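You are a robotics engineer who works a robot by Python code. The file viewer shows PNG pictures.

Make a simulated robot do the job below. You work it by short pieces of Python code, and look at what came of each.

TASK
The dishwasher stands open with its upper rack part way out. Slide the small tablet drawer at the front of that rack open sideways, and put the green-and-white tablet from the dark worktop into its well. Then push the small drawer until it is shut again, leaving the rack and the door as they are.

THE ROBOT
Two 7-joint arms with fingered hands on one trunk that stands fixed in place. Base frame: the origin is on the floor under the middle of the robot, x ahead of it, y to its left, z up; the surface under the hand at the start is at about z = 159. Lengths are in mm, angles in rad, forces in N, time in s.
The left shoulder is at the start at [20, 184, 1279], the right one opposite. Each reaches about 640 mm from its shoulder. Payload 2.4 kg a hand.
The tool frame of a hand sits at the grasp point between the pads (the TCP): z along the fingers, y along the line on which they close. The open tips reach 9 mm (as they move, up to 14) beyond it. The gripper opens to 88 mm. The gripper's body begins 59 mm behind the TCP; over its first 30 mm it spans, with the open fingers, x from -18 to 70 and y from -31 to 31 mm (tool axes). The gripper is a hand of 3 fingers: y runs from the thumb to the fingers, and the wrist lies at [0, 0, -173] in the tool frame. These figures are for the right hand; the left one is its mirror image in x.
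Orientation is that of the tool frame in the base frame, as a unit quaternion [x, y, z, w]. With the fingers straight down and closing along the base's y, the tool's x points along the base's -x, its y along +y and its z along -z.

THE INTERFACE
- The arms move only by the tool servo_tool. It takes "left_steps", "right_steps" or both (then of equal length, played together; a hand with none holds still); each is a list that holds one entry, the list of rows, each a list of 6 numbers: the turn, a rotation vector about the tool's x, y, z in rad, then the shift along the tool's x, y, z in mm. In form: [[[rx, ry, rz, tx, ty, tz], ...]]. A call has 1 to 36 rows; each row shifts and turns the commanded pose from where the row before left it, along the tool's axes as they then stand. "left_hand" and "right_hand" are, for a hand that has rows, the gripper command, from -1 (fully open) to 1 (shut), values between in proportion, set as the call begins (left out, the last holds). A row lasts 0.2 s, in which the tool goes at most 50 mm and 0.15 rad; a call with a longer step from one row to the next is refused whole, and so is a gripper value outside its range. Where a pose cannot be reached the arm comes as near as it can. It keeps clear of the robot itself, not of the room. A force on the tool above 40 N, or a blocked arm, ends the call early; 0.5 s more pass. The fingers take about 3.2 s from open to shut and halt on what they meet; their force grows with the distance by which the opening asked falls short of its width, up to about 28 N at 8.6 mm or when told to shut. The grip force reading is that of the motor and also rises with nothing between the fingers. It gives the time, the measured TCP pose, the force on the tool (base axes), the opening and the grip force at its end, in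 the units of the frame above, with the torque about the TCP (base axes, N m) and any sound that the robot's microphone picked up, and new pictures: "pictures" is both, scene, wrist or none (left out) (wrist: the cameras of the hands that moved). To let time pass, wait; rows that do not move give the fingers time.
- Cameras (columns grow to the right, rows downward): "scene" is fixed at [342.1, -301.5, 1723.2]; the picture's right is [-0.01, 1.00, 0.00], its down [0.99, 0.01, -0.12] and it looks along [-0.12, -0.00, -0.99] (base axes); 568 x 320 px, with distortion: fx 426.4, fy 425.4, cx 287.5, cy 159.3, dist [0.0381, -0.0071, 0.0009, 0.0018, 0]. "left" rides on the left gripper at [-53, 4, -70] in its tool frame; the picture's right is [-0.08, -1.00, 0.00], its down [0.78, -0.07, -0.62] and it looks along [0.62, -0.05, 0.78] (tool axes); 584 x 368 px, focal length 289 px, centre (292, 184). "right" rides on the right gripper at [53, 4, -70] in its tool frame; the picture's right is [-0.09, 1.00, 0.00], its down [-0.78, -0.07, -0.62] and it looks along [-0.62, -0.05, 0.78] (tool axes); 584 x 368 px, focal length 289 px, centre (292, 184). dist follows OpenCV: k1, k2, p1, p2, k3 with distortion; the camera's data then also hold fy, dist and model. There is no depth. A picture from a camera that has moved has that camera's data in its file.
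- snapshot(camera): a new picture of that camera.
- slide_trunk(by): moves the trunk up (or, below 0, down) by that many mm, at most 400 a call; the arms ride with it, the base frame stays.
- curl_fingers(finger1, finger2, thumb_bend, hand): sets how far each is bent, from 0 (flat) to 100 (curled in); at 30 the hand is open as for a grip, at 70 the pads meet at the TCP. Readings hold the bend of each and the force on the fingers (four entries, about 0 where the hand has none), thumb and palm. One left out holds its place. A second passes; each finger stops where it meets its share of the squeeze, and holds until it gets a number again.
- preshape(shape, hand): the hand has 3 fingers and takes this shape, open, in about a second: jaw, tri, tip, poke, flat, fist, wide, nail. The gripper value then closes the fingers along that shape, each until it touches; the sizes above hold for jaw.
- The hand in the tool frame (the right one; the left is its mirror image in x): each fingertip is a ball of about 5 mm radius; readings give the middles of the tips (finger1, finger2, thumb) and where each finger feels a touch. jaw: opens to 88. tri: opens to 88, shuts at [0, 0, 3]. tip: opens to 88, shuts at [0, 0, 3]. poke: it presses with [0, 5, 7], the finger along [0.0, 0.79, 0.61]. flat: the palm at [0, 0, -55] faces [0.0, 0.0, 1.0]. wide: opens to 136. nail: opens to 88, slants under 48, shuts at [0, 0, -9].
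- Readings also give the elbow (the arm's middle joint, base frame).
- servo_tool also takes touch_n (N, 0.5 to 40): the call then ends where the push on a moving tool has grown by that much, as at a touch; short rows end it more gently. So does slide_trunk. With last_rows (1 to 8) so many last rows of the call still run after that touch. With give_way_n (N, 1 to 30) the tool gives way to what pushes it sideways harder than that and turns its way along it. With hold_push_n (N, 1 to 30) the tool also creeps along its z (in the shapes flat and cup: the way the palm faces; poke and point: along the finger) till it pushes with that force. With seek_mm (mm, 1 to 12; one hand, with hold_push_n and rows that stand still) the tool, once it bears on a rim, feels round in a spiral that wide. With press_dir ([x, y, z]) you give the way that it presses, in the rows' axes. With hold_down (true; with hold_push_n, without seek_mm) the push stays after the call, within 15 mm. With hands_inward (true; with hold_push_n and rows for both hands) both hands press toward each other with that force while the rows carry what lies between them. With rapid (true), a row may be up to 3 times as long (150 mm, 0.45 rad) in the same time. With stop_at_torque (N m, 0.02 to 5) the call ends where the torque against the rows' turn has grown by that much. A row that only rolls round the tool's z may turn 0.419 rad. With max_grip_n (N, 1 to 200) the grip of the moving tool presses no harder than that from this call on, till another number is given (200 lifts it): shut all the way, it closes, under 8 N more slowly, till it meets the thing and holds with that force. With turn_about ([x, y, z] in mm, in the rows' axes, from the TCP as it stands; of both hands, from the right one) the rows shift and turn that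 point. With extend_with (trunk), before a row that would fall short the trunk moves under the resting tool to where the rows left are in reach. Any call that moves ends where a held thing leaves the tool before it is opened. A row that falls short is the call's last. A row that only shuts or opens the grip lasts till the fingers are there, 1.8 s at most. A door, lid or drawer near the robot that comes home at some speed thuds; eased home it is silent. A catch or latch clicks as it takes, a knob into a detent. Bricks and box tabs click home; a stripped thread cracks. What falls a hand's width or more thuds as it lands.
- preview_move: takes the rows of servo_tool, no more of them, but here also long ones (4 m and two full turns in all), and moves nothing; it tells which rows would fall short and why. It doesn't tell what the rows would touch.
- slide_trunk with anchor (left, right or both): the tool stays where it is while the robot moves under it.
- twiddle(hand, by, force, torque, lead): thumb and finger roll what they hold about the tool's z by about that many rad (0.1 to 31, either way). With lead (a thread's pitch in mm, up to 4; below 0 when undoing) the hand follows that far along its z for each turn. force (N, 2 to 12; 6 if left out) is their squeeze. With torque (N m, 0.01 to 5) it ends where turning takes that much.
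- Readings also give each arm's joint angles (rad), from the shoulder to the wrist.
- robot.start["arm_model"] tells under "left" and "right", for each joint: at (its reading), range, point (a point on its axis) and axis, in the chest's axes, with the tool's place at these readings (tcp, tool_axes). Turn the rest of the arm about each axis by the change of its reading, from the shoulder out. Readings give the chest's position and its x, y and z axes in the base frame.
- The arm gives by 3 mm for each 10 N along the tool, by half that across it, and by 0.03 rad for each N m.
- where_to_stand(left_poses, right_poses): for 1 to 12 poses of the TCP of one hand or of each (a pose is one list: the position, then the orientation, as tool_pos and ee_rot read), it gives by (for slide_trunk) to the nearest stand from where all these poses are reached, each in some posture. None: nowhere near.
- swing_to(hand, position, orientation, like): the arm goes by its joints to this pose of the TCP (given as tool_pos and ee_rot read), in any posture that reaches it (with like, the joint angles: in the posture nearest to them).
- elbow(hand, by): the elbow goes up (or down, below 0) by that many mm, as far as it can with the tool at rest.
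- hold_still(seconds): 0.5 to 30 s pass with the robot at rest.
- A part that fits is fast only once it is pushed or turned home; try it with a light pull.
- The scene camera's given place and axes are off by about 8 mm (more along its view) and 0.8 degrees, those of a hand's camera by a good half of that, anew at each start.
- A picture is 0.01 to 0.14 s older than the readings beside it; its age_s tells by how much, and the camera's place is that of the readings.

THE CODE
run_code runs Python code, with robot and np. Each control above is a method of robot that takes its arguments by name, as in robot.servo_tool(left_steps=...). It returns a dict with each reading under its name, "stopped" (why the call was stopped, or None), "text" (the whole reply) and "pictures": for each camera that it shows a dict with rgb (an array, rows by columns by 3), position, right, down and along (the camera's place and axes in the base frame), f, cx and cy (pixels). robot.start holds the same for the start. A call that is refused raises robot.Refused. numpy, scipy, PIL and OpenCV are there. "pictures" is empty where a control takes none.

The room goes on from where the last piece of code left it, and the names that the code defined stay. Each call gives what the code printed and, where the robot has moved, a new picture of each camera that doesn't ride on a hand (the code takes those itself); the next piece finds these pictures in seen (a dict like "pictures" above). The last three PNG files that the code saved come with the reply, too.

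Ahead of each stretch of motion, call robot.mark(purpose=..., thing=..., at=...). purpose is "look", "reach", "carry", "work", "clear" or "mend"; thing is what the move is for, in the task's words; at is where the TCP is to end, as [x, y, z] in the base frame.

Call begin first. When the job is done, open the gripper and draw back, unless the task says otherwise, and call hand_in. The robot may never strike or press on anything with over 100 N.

Request:
begin()

```text
The code runs in /workdir/runs/start0.
t: 0.0
left_tool_pos: [271.6, -39.6, 1132.5]
left_ee_rot: [0.0, 1.0, 0.0, 0.0]
left_ft_force: [0.0, 0.7, -0.4]
left_ft_torque: [0.0, 0.02, 0.0]
left_gripper_width: 88.1
left_finger_force: 0.1
left_shape: jaw
left_bend: [30.0, 30.0, 30.0]
left_finger forces: [0.0, 0.0, 0.1, 0.1, 0.0, 0.1]
left_fingertips: [[-7.9, 47.8, 2.2], [8.4, 49.1, 2.9], [0.4, -50.0, 3.4]]
left_joint angles: [1.936, 0.07, 1.304, 1.733, 1.906, 1.292, -0.005]
left_elbow: [246.1, 178.8, 1355.9]
right_tool_pos: [108.3, -452.2, 1147.7]
right_ee_rot: [0.0, 1.0, 0.001, 0.0]
right_ft_force: [0.0, -0.3, -0.5]
right_ft_torque: [0.01, -0.03, -0.01]
right_gripper_width: 87.9
right_finger_force: 0.0
right_shape: jaw
right_bend: [30.0, 30.0, 30.0]
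right_finger forces: [0.0, 0.1, 0.1, 0.0, 0.1, 0.1]
right_fingertips: [[7.9, 49.2, 4.4], [-7.9, 48.9, 4.7], [0.0, -49.4, 3.0]]
right_joint angles: [2.309, 0.271, -1.445, 2.046, -2.138, 1.004, -0.529]
right_elbow: [185.7, -272.8, 1429.3]
trunk travel left (down, up): [-493.0, 337.0]
chest position: [-0.8, 0.3, 1279.6]
chest axes: [[1.0, -0.0002, 0.0006], [0.0002, 1.0, 0.0002], [-0.0006, -0.0002, 1.0]]
at 0 s; pictures: scene
```

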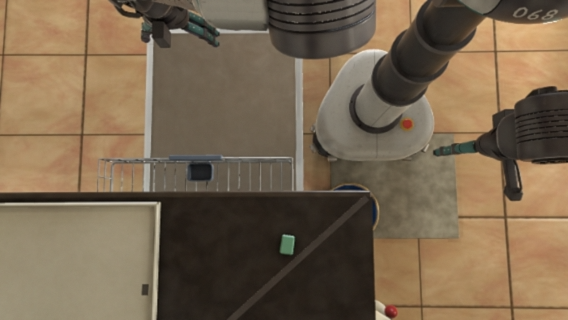

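```python
from PIL import Image
import cv2
print(robot.start.keys())
print(robot.start['arm_model'])
P={}
for c in ['scene','left','right']:
    r=robot.snapshot(camera=c)
    p=r['pictures'][c]; P[c]=p
    print(c,{k:v for k,v in p.items() if k!='rgb'})
    Image.fromarray(p['rgb']).resize((p['rgb'].shape[1]*2+200,int(p['rgb'].shape[0]*(2+200/p['rgb'].shape[1]))),Image.LANCZOS).save(c+'.png')
```

```text
dict_keys(['stopped', 'text', 't', 'left_tool_pos', 'left_ee_rot', 'left_ft_force', 'left_ft_torque', 'left_gripper_width', 'left_finger_force', 'left_shape', 'left_bend', 'left_finger forces', 'left_fingertips', 'left_joint angles', 'left_elbow', 'right_tool_pos', 'right_ee_rot', 'right_ft_force', 'right_ft_torque', 'right_gripper_width', 'right_finger_force', 'right_shape', 'right_bend', 'right_finger forces', 'right_fingertips', 'right_joint angles', 'right_elbow', 'trunk travel left (down, up)', 'chest position', 'chest axes', 'pictures', 'arm_model'])
{'left': {'at': [1.93627, 0.07016, 1.30411, 1.73224, 1.90538, 1.29102, -0.00541], 'range': [[-1.15192, 2.96706], [-0.40143, 2.56563], [-2.56563, 2.56563], [0.03491, 2.51327], [-2.86234, 2.86234], [-2.00713, 2.00713], [-3.00197, 3.00197]], 'point': [[20.7, 123.5, 0.1], [20.7, 184.6, 0.0], [87.6, 189.7, 25.6], [247.7, 176.2, 79.4], [272.9, 106.1, 68.1], [273.7, -38.2, 26.7], [273.7, -38.2, -28.3]], 'axis': [[0.0, -1.0, 0.0002], [-0.3569, 0.0002, 0.9341], [-0.9318, -0.0702, -0.356], [0.327, 0.2626, -0.9078], [-0.0054, 0.9611, 0.2761], [1.0, 0.0055, 0.0001], [-0.0001, 0.0, 1.0]], 'slides': [False, False, False, False, False, False, False], 'tcp': [273.7, -38.2, -146.4], 'tool_axes': [[-1.0, -0.0001, -0.0001], [-0.0001, 1.0, 0.0], [0.0001, 0.0, -1.0]]}, 'right': {'at': [2.3089, 0.27053, -1.44531, 2.04622, -2.13733, 1.00304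, -0.52936], 'range': [[-1.15192, 2.96706], [-0.40143, 2.56563], [-2.56563, 2.56563], [0.03491, 2.51327], [-2.86234, 2.86234], [-2.00713, 2.00713], [-3.00197, 3.00197]], 'point': [[20.7, -122.9, 0.1], [20.7, -184.0, 0.1], [71.9, -203.2, 46.6], [188.4, -272.9, 148.1], [173.6, -342.1, 122.0], [109.6, -451.3, 41.3], [109.6, -451.4, -13.7]], 'axis': [[0.0, -1.0, 0.0002], [0.6725, -0.0002, -0.7401], [0.7132, -0.267, 0.6481], [0.692, 0.1204, -0.7118], [-0.426, -0.7279, -0.5373], [0.8632, -0.5049, -0.0004], [-0.0006, -0.0003, -1.0]], 'slides': [False, False, False, False, False, False, False], 'tcp': [109.5, -451.4, -131.8], 'tool_axes': [[-1.0, 0.0, 0.0006], [0.0, 1.0, -0.0003], [-0.0006, -0.0003, -1.0]]}}
scene {'position': array([ 342.1, -301.5, 1723.2]), 'right': array([-0.0063,  1.    ,  0.    ]), 'down': array([ 0.9924,  0.0062, -0.1225]), 'along': array([-1.225e-01, -8.000e-04, -9.925e-01]), 'f': 426.4, 'cx': 287.5, 'cy': 159.3, 'fy': 425.4, 'dist': array([ 0.0381, -0.0071,  0.0009,  0.0018,  0.    ]), 'model': 'radial', 'age_s': 0.034}
left {'position': array([ 324.4,  -34.5, 1204.4]), 'right': array([ 0.0837, -0.9965,  0.    ]), 'down': array([-0.7819, -0.0656,  0.6199]), 'along': array([-0.6177, -0.0519, -0.7847]), 'f': 288.8, 'cx': 292.0, 'cy': 184.0, 'age_s': 0.045}
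right {'position': array([  54.1, -448.4, 1216.1]), 'right': array([8.370e-02, 9.965e-01, 4.000e-04]), 'down': array([ 0.7809, -0.0658,  0.6212]), 'along': array([ 0.6189, -0.0517, -0.7837]), 'f': 288.8, 'cx': 292.0, 'cy': 184.0, 'age_s': 0.042}
at 0 s; pictures: scene.png, left.png, right.png
```

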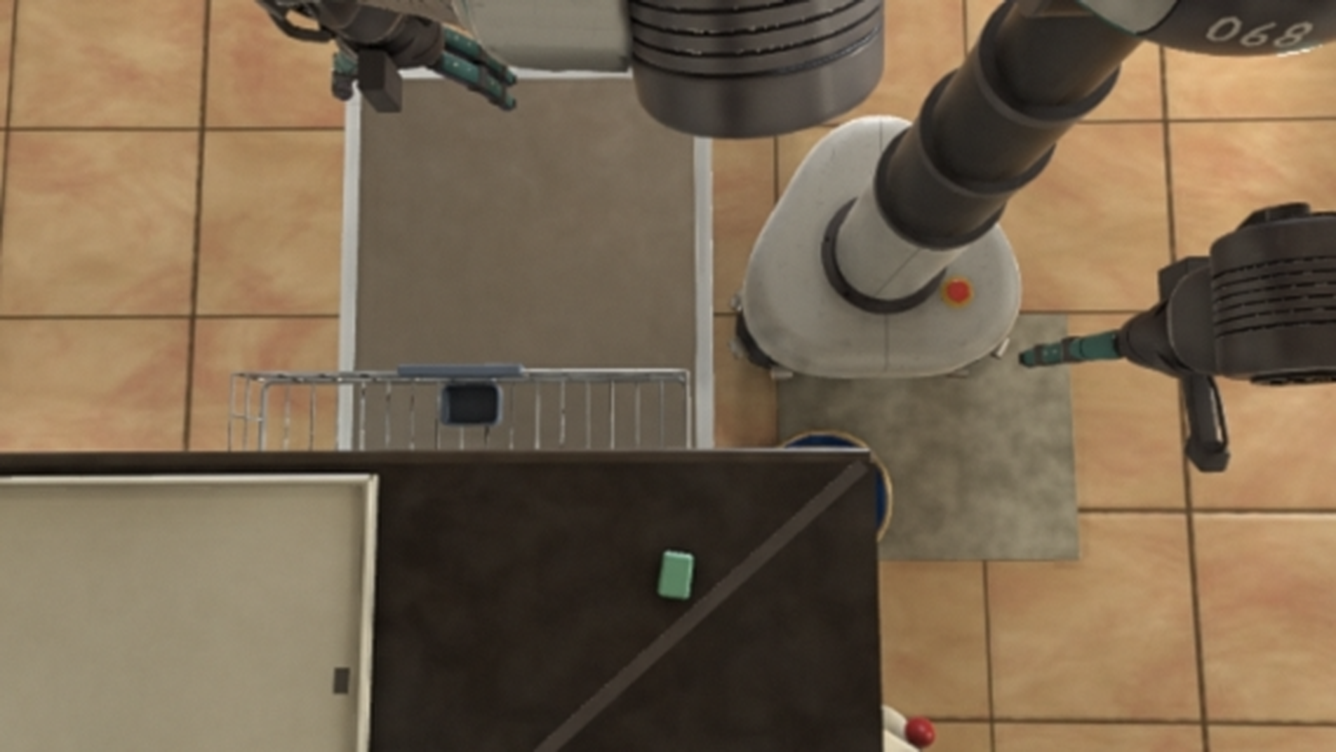

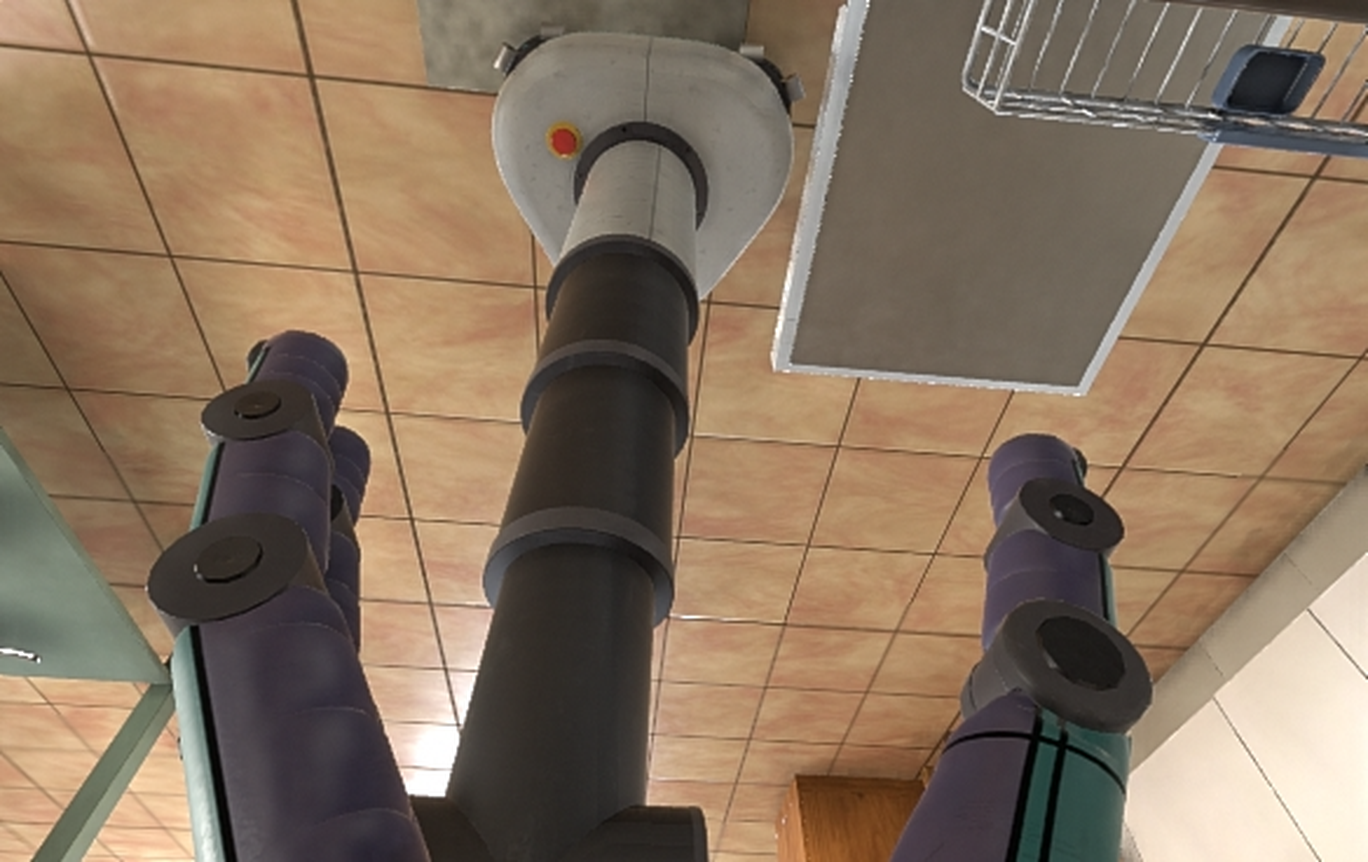

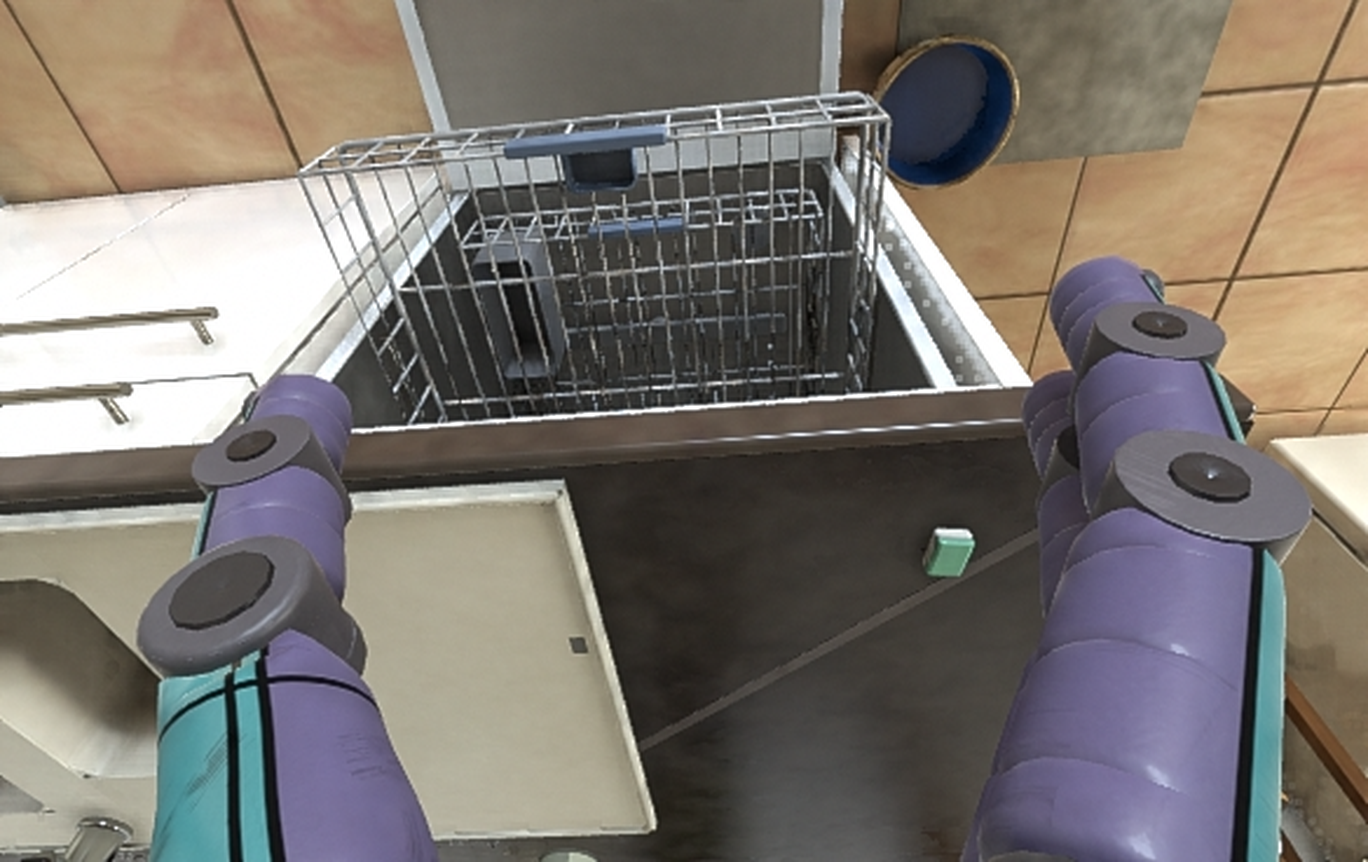

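```python
def crop(p,box,s,name):
    im=Image.fromarray(p['rgb']).crop(box); im=im.resize((im.width*s,im.height*s),Image.BICUBIC); im.save(name); return im
crop(P['scene'],(160,140,240,200),14,'a.png')
crop(P['left'],(500,0,584,75),12,'b.png')
crop(P['right'],(205,40,300,105),12,'c.png')
```

```text
at 0 s; pictures: a.png, b.png, c.png
```

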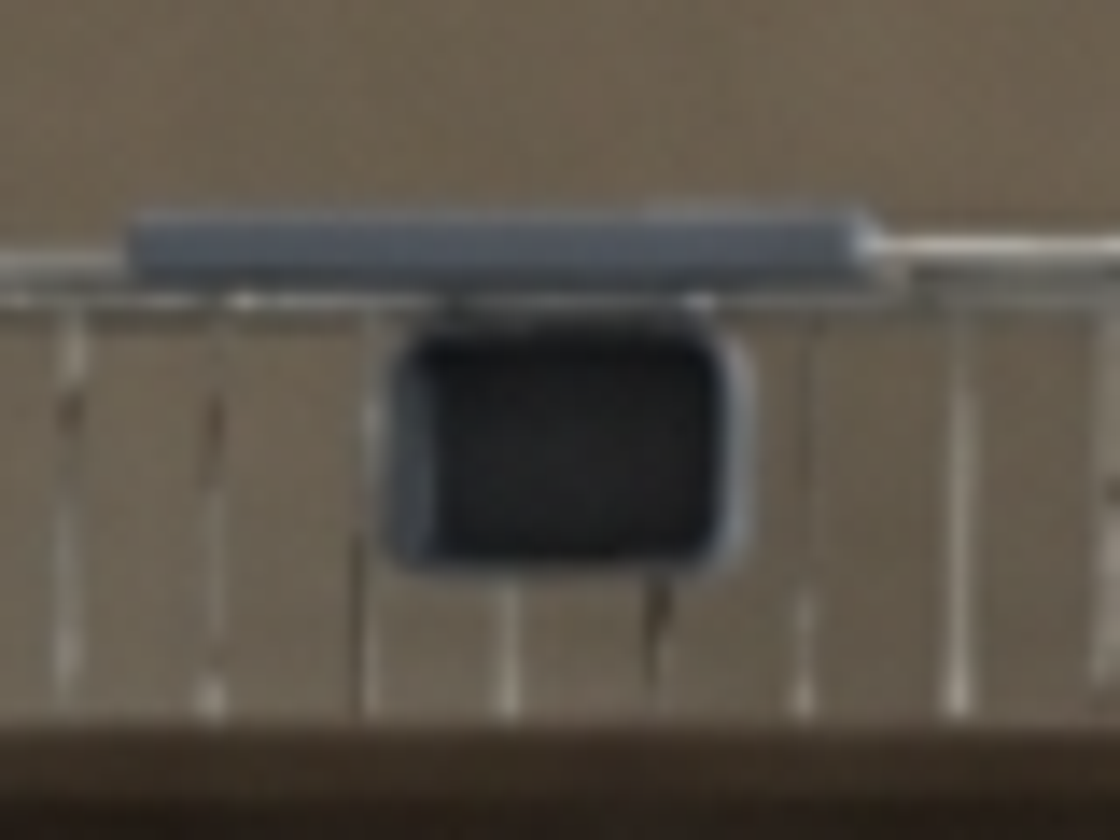

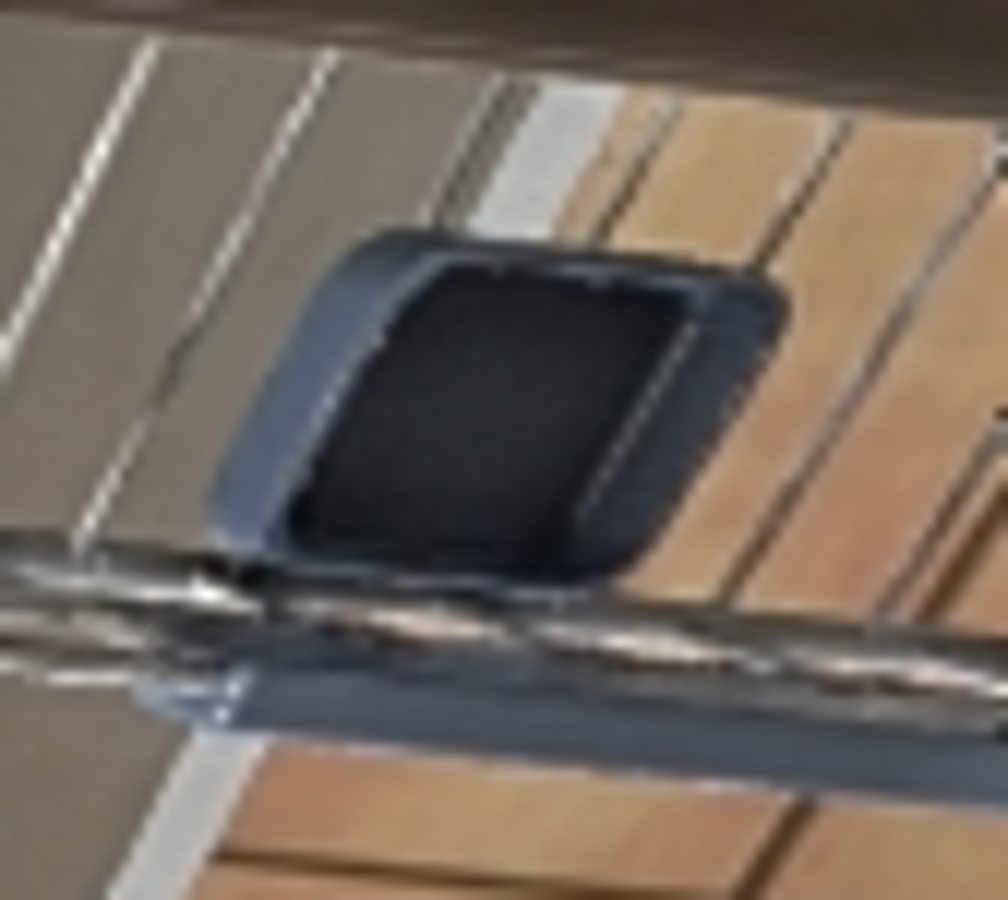

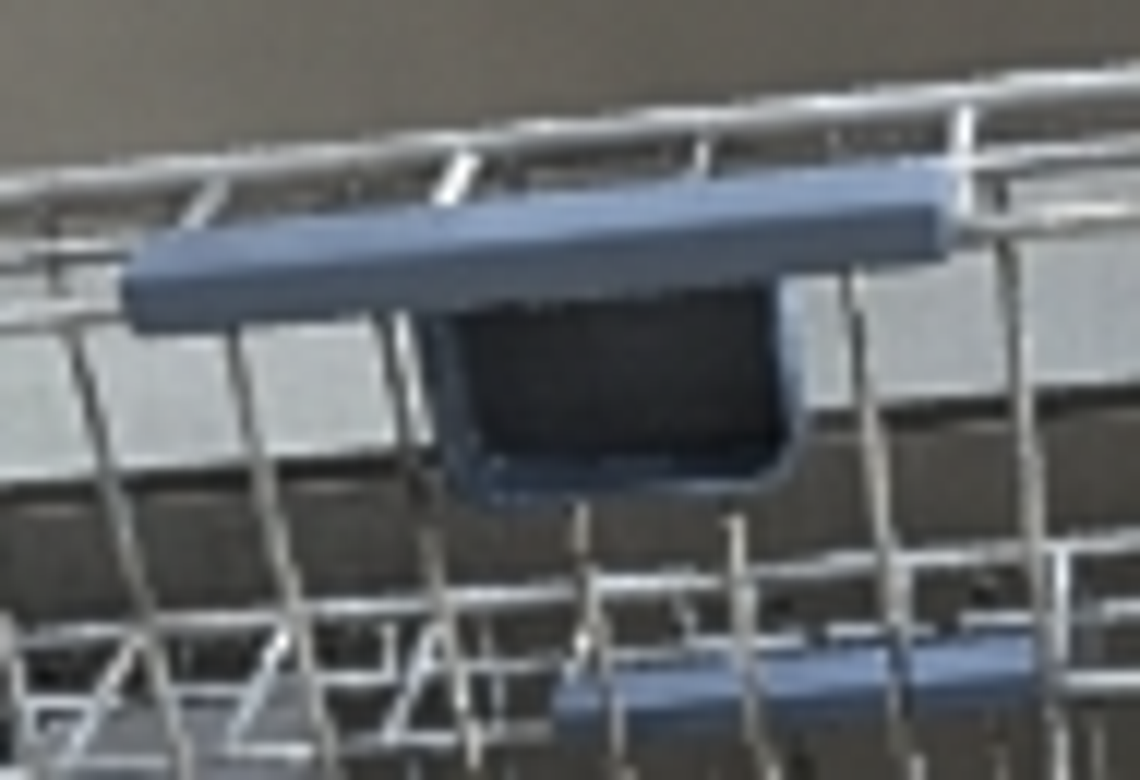

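```python
from scipy.spatial.transform import Rotation as Rot
np.set_printoptions(precision=2,suppress=True)
def ray(p,u,v):
    if 'dist' in p:
        K=np.array([[p['f'],0,p['cx']],[0,p.get('fy',p['f']),p['cy']],[0,0,1]])
        x,y=cv2.undistortPoints(np.array([[[u,v]]],float),K,np.array(p['dist']))[0,0]
    else:
        x=(u-p['cx'])/p['f']; y=(v-p['cy'])/p['f']
    d=x*np.array(p['right'])+y*np.array(p['down'])+np.array(p['along'])
    return np.array(p['position'],float),d/np.linalg.norm(d)
def tri(obs):
    A=np.zeros((3,3));b=np.zeros(3);R=[]
    for p,u,v in obs:
        o,d=ray(p,u,v);M=np.eye(3)-np.outer(d,d);A+=M;b+=M@o;R.append((o,M))
    X=np.linalg.solve(A,b)
    return X,[round(float(np.linalg.norm(M@(X-o))),1) for o,M in R]
def onz(p,u,v,z):
    o,d=ray(p,u,v);return o+d*(z-o[2])/d[2]
def proj(p,X):
    d=np.array(X,float)-p['position'];c=np.array([d@p['right'],d@p['down'],d@p['along']])
    if 'dist' in p:
        K=np.array([[p['f'],0,p['cx']],[0,p.get('fy',p['f']),p['cy']],[0,0,1]])
        return cv2.projectPoints(c[None],np.zeros(3),np.zeros(3),K,np.array(p['dist']))[0][0,0]
    return np.array([p['cx']+p['f']*c[0]/c[2],p['cy']+p['f']*c[1]/c[2]])
S,L,R=P['scene'],P['left'],P['right']
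sa=lambda x,y:(S,160+x/14-.5,140+y/14-.5)
lb=lambda x,y:(L,500+x/12-.5,y/12-.5)
rc=lambda x,y:(R,205+x/12-.5,40+y/12-.5)
print('handle +y end',tri([sa(860,245),lb(235,700),rc(945,235)]))
print('handle -y end',tri([sa(130,250),rc(130,305)]))
print('box far +y corner',tri([sa(720,565),lb(440,255),rc(790,485)]))
print('box far -y corner',tri([sa(395,565),lb(790,285),rc(470,505)]))
s2=lambda x,y:(S,x*568/1336-.5,y*568/1336-.5)
r2=lambda x,y:(R,x*584/1368-.5,y*584/1368-.5)
l2=lambda x,y:(L,x*584/1368-.5,y*584/1368-.5)
print('tablet',tri([s2(676,575),r2(951,556)]))
print('sink corner',tri([s2(376,476),r2(564,481)]))
print('sink mark',tri([s2(341,681),r2(578,645)]))
print('rack corner +y',tri([s2(686,372),r2(888,118),l2(998,110)]))
print('rack corner -y',tri([s2(232,376),r2(301,174)]))
crop(P['scene'],(267,224,307,264),20,'a.png')
crop(P['right'],(385,215,425,255),20,'b.png')
crop(P['right'],(110,20,400,200),5,'c.png')
```

```text
handle +y end (array([ 207.  , -475.97,  629.02]), [5.1, 2.9, 3.3])
handle -y end (array([ 205.51, -606.58,  642.5 ]), [1.2, 1.2])
box far +y corner (array([ 262.73, -510.71,  575.53]), [5.6, 3.6, 3.5])
box far -y corner (array([ 262.81, -572.1 ,  572.45]), [5.1, 3.9, 1.9])
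tablet (array([ 401.4 , -303.61,  922.84]), [1.4, 1.4])
sink corner (array([ 324.61, -544.05,  913.18]), [0.6, 0.6])
sink mark (array([ 482.62, -562.73,  919.51]), [1.6, 1.6])
rack corner +y (array([ 208.25, -293.94,  623.3 ]), [6.3, 1.7, 4.9])
rack corner -y (array([ 210.52, -788.09,  631.53]), [0.4, 0.4])
at 0 s; pictures: a.png, b.png, c.png
```

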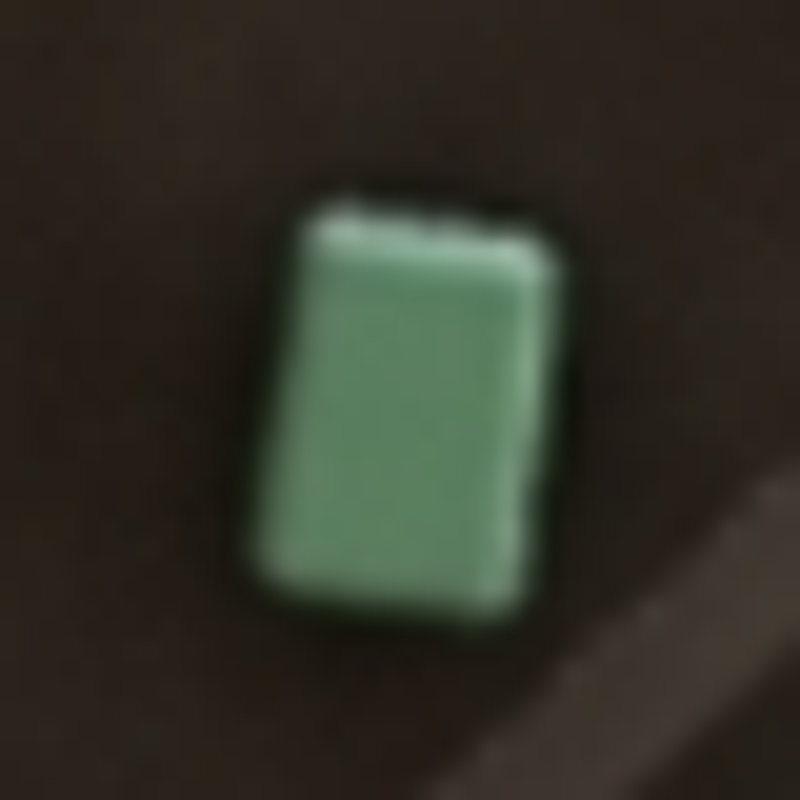

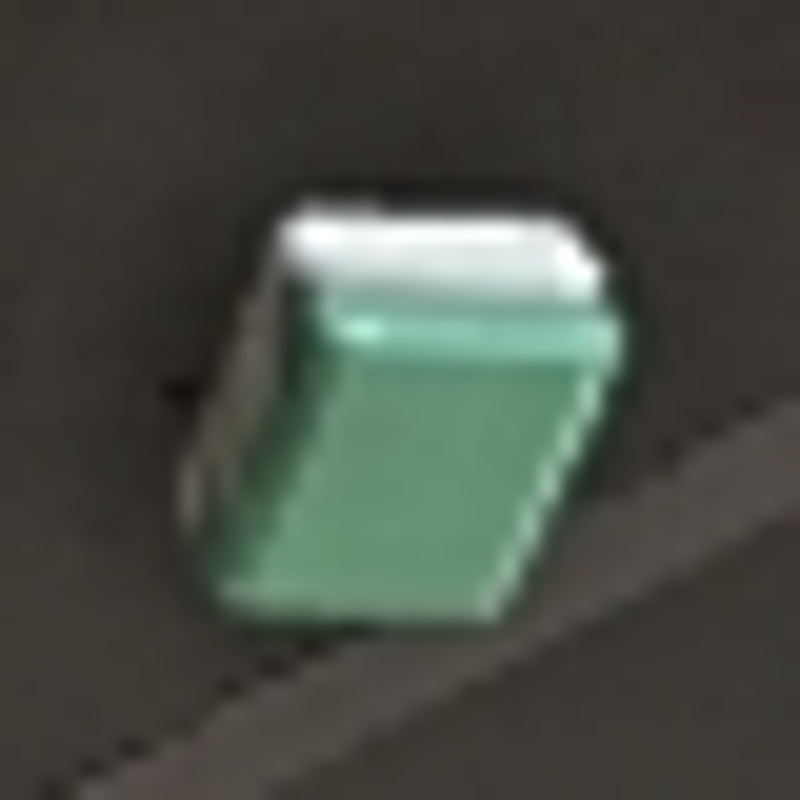

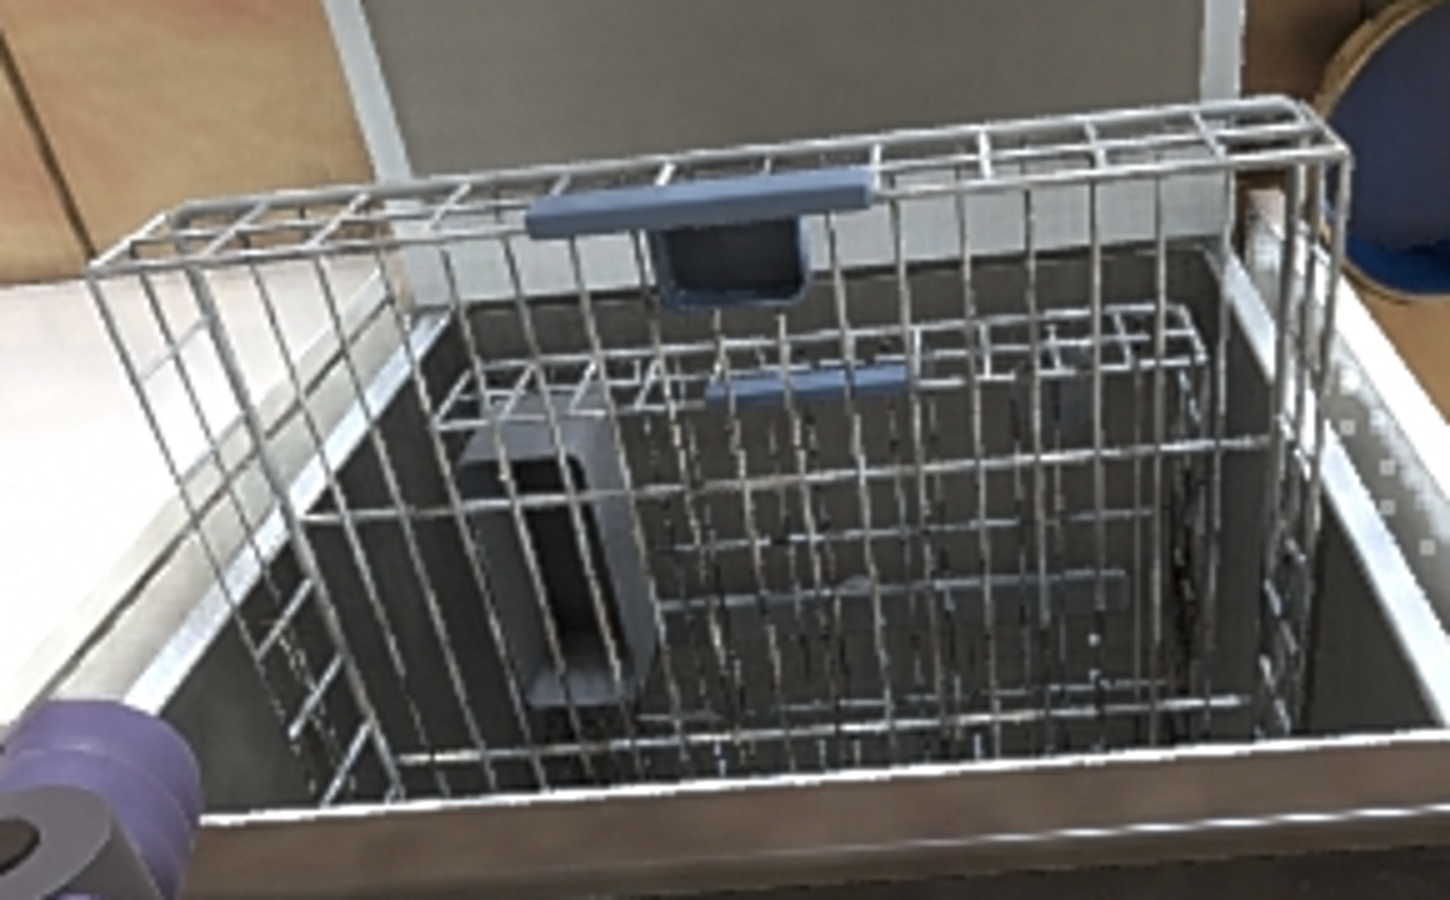

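```python
def avg(c,n=6):
    ps=[robot.snapshot(camera=c)['pictures'][c] for _ in range(n)]
    p=dict(ps[-1]); p['f32']=np.mean([q['rgb'].astype(float) for q in ps],0); p['rgb']=p['f32'].round().astype(np.uint8); return p
def cropg(p,box,s,name,g=0.6):
    a=p.get('f32',p['rgb'].astype(float))[box[1]:box[3],box[0]:box[2]]
    a=cv2.resize((a/255)**g*255,None,fx=s,fy=s,interpolation=cv2.INTER_CUBIC)
    Image.fromarray(a.clip(0,255).astype(np.uint8)).save(name)
A={c:avg(c) for c in ['scene','left','right']}
cropg(A['scene'],(160,140,240,200),14,'a.png')
cropg(A['left'],(500,0,584,75),12,'b.png')
cropg(A['right'],(205,40,300,105),12,'c.png')
```

```text
at 0 s; pictures: a.png, b.png, c.png
```

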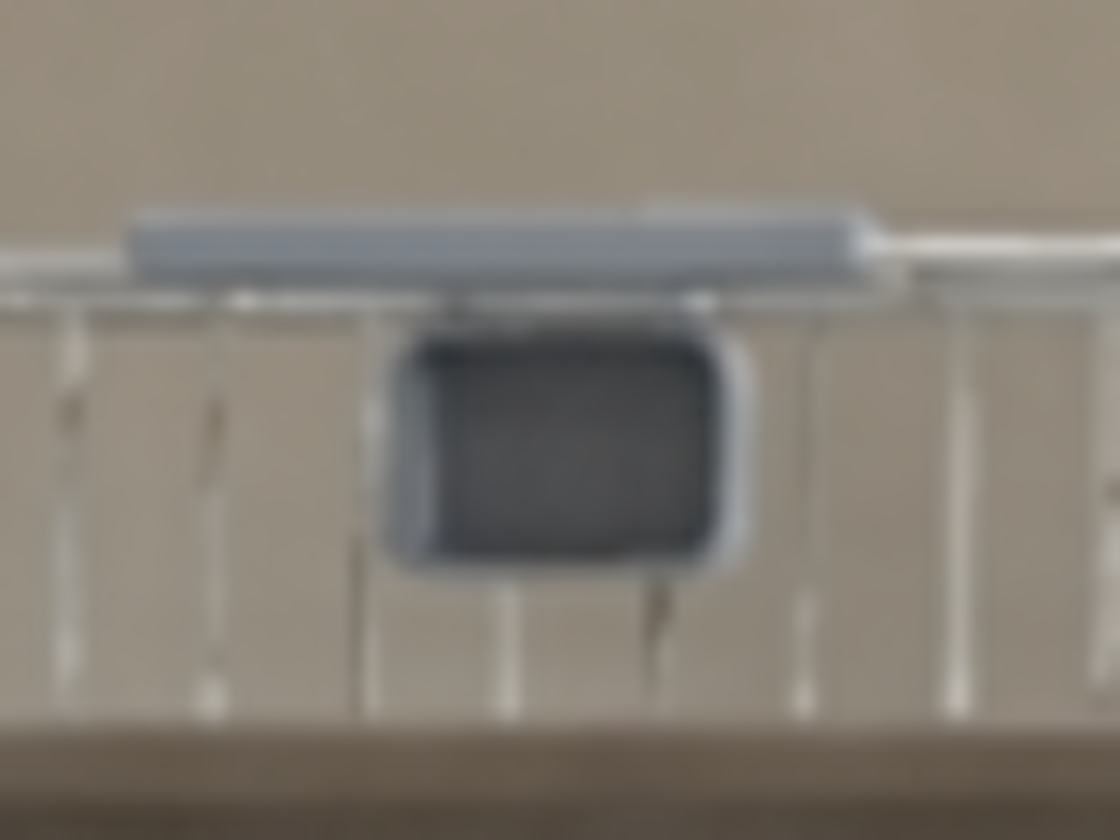

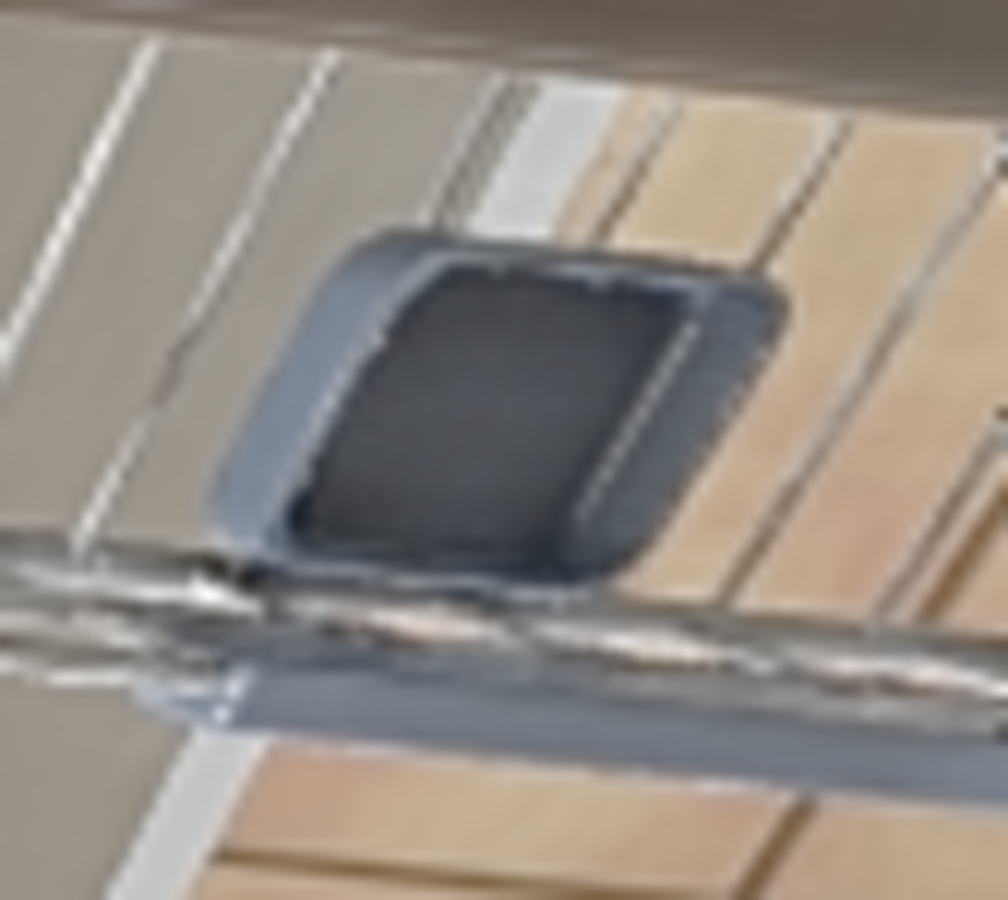

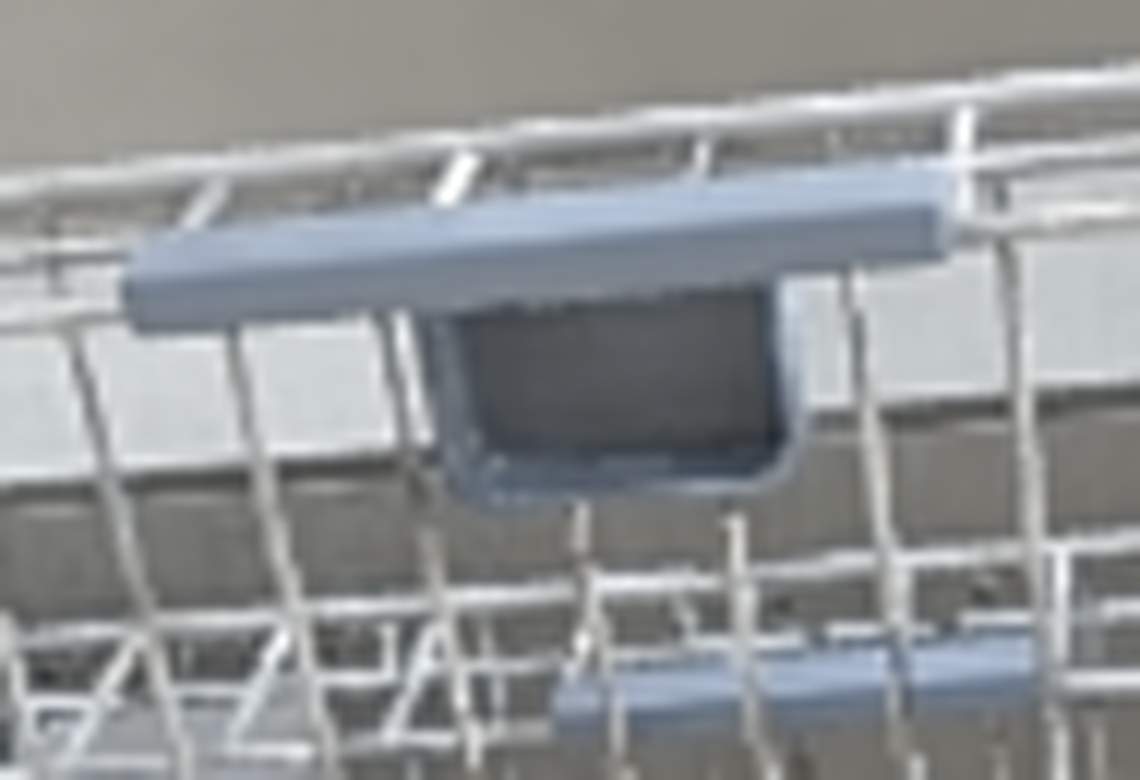

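```python
st=dict(robot.start)
def upd(r):
    for k,v in r.items():
        if k!='pictures': st[k]=v
    return r
def pose(): return np.array(st['right_tool_pos'],float),Rot.from_quat(st['right_ee_rot'])
def rows_to(way,step=30,rstep=0.12,start=None,ease=True):
    p,Rr=start if start is not None else pose()
    rows=[]
    for q,Rq in way:
        q=np.array(q,float); Rq=Rr if Rq is None else Rq
        rv=(Rr.inv()*Rq).as_rotvec()
        n=max(1,int(np.ceil(max(np.linalg.norm(q-p)/step,np.linalg.norm(rv)/rstep))))
        p0,R0=p,Rr
        for i in range(1,n+1):
            pn=p0+(q-p0)*i/n; Rn=R0*Rot.from_rotvec(rv*i/n)
            rows.append([float(x) for x in list((Rr.inv()*Rn).as_rotvec())+list(Rr.inv().apply(pn-p))])
            p,Rr=pn,Rn
    return rows
def show(r):
    upd(r)
    for k in ['stopped','t','right_tool_pos','right_ee_rot','right_ft_force','right_ft_torque','right_gripper_width','right_finger_force','right_finger forces','right_fingertips','right_joint angles','right_elbow','chest position']:
        if k in r: print(k,r[k])
    ex=[l for l in r['text'].split('\n') if not l.startswith(('left_','t:','chest','trunk')) and l.split(':')[0] not in robot.start]
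    if ex: print(ex)
DOWN=Rot.from_quat([0,1,0,0])
def ori(yaw=0,ty=0,tx=0): return Rot.from_euler('x',tx,degrees=True)*Rot.from_euler('y',ty,degrees=True)*Rot.from_euler('z',yaw,degrees=True)*DOWN
def PP(p,Rr): return [float(x) for x in list(p)+list(Rr.as_quat())]
for yaw in [0,-90,90,180]:
    print(yaw,robot.where_to_stand(right_poses=[PP([240,-541,575],ori(yaw)),PP([240,-620,575],ori(yaw)),PP([240,-470,575],ori(yaw)),PP([240,-541,750],ori(yaw))])['text'])
print(robot.where_to_stand(right_poses=[PP([240,-541,575],ori(0)),PP([401,-304,960],ori(0))])['text'])
print(robot.where_to_stand(right_poses=[PP([401,-304,960],ori(0))])['text'])
for z in (905,870):
    print(z,onz(*s2(868,463),z),onz(*s2(868,450),z),onz(*s2(400,451),z),onz(*s2(400,464),z))
print(onz(*r2(700,440),905),onz(*r2(700,410),870),onz(*r2(1030,388),870))
```

```text
0 by: None
-90 by: None
90 by: None
180 by: None
by: None
by: -100.0
905 [ 311.49 -147.16  905.  ] [ 300.94 -146.96  905.  ] [ 304.13 -527.33  905.  ] [ 314.68 -526.89  905.  ]
870 [ 310.18 -140.56  870.  ] [ 299.18 -140.35  870.  ] [ 302.51 -536.99  870.  ] [ 313.5  -536.53  870.  ]
[ 306.4  -460.67  905.  ] [ 310.27 -460.32  870.  ] [ 310.53 -254.98  870.  ]
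at 0 s; pictures: scene
```

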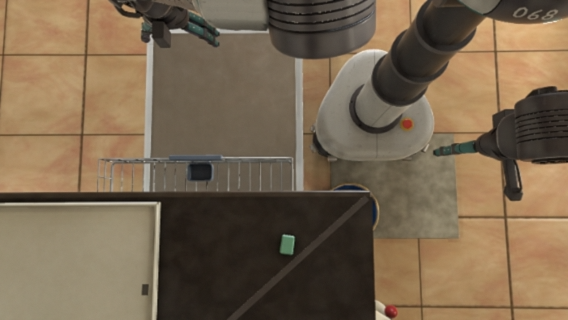

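```python
for p in ([240,-470,575],[240,-510,575],[240,-541,575],[240,-570,575],[240,-600,575],[240,-630,575],[240,-541,750]):
    print(p,[ (tx,robot.where_to_stand(right_poses=[PP(p,ori(0,0,tx))])['text']) for tx in (0,-15,-30)])
AM=robot.start['arm_model']['right']
def fk(q,allp=False):
    T=np.eye(4);pts=[]
    for i in range(7):
        a=np.array(AM['axis'][i]);a=a/np.linalg.norm(a);c=np.array(AM['point'][i])
        pts.append((T@np.r_[c,1])[:3])
        Rm=Rot.from_rotvec(a*(q[i]-AM['at'][i])).as_matrix()
        M=np.eye(4);M[:3,:3]=Rm;M[:3,3]=c-Rm@c;T=T@M
    p=(T@np.r_[AM['tcp'],1])[:3];Rm=T[:3,:3]@np.array(AM['tool_axes']).T
    return (p,Rm,np.array(pts)) if allp else (p,Rm)
q=np.array(AM['at'])
for e in (0.04,0.2,0.3,0.5,0.8,1.0):
    q[3]=e;pts=fk(q,True)[2];print(e,np.linalg.norm(pts[5]-pts[1]))
print(ori(0,0,-15).as_matrix())
```

```text
[240, -470, 575] [(0, 'by: -400.0'), (-15, 'by: -400.0'), (-30, 'by: -400.0')]
[240, -510, 575] [(0, 'by: -400.0'), (-15, 'by: -400.0'), (-30, 'by: -400.0')]
[240, -541, 575] [(0, 'by: -400.0'), (-15, 'by: -400.0'), (-30, 'by: -400.0')]
[240, -570, 575] [(0, 'by: None'), (-15, 'by: -400.0'), (-30, 'by: -400.0')]
[240, -600, 575] [(0, 'by: None'), (-15, 'by: None'), (-30, 'by: -400.0')]
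[240, -630, 575] [(0, 'by: None'), (-15, 'by: None'), (-30, 'by: None')]
[240, -541, 750] [(0, 'by: -300.0'), (-15, 'by: -300.0'), (-30, 'by: -300.0')]
0.04 461.02533854279625
0.2 463.00168985087356
0.3 462.7353327677248
0.5 458.74185166464184
0.8 444.1965237615141
1.0 428.9382671009797
[[-1.    0.    0.  ]
 [ 0.    0.97 -0.26]
 [-0.   -0.26 -0.97]]
at 0 s; pictures: scene
```

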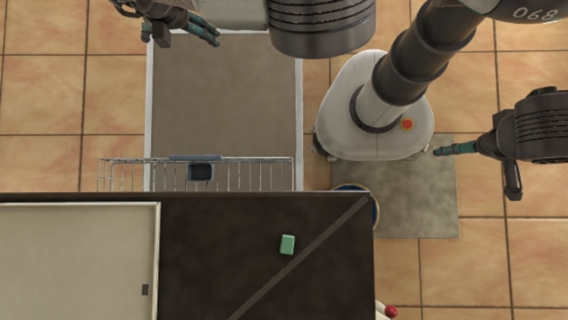

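```python
robot.mark(purpose="reach",thing="small tablet drawer",at=[240,-541,590])
show(robot.slide_trunk(by=-400))
V1=avg('right',3); VL1=avg('left',3)
def full(p,name,s=2.5,g=0.85): cropg(p,(0,0,p['rgb'].shape[1],p['rgb'].shape[0]),s,name,g)
full(V1,'a.png'); full(VL1,'b.png')
print(V1['position'],proj(V1,[240,-541,575]))
```

```text
stopped None
t 5.3
right_tool_pos [108.7, -452.1, 747.7]
right_ee_rot [0.0, 1.0, 0.001, 0.001]
right_ft_force [-0.2, -0.5, -0.1]
right_ft_torque [-0.01, 0.04, 0.01]
right_gripper_width 87.9
right_finger_force 0.1
right_finger forces [0.0, 0.1, 0.0, 0.0, 0.0, 0.0]
right_fingertips [[7.9, 49.2, 4.4], [-7.9, 48.9, 4.7], [0.0, -49.4, 3.0]]
right_joint angles [2.309, 0.269, -1.447, 2.047, -2.138, 1.005, -0.529]
right_elbow [184.4, -274.0, 1029.5]
chest position [-0.1, -0.5, 880.4]
[  56.4 -447.2  816.8] [218.96 182.71]
at 5 s; pictures: scene, a.png, b.png
```

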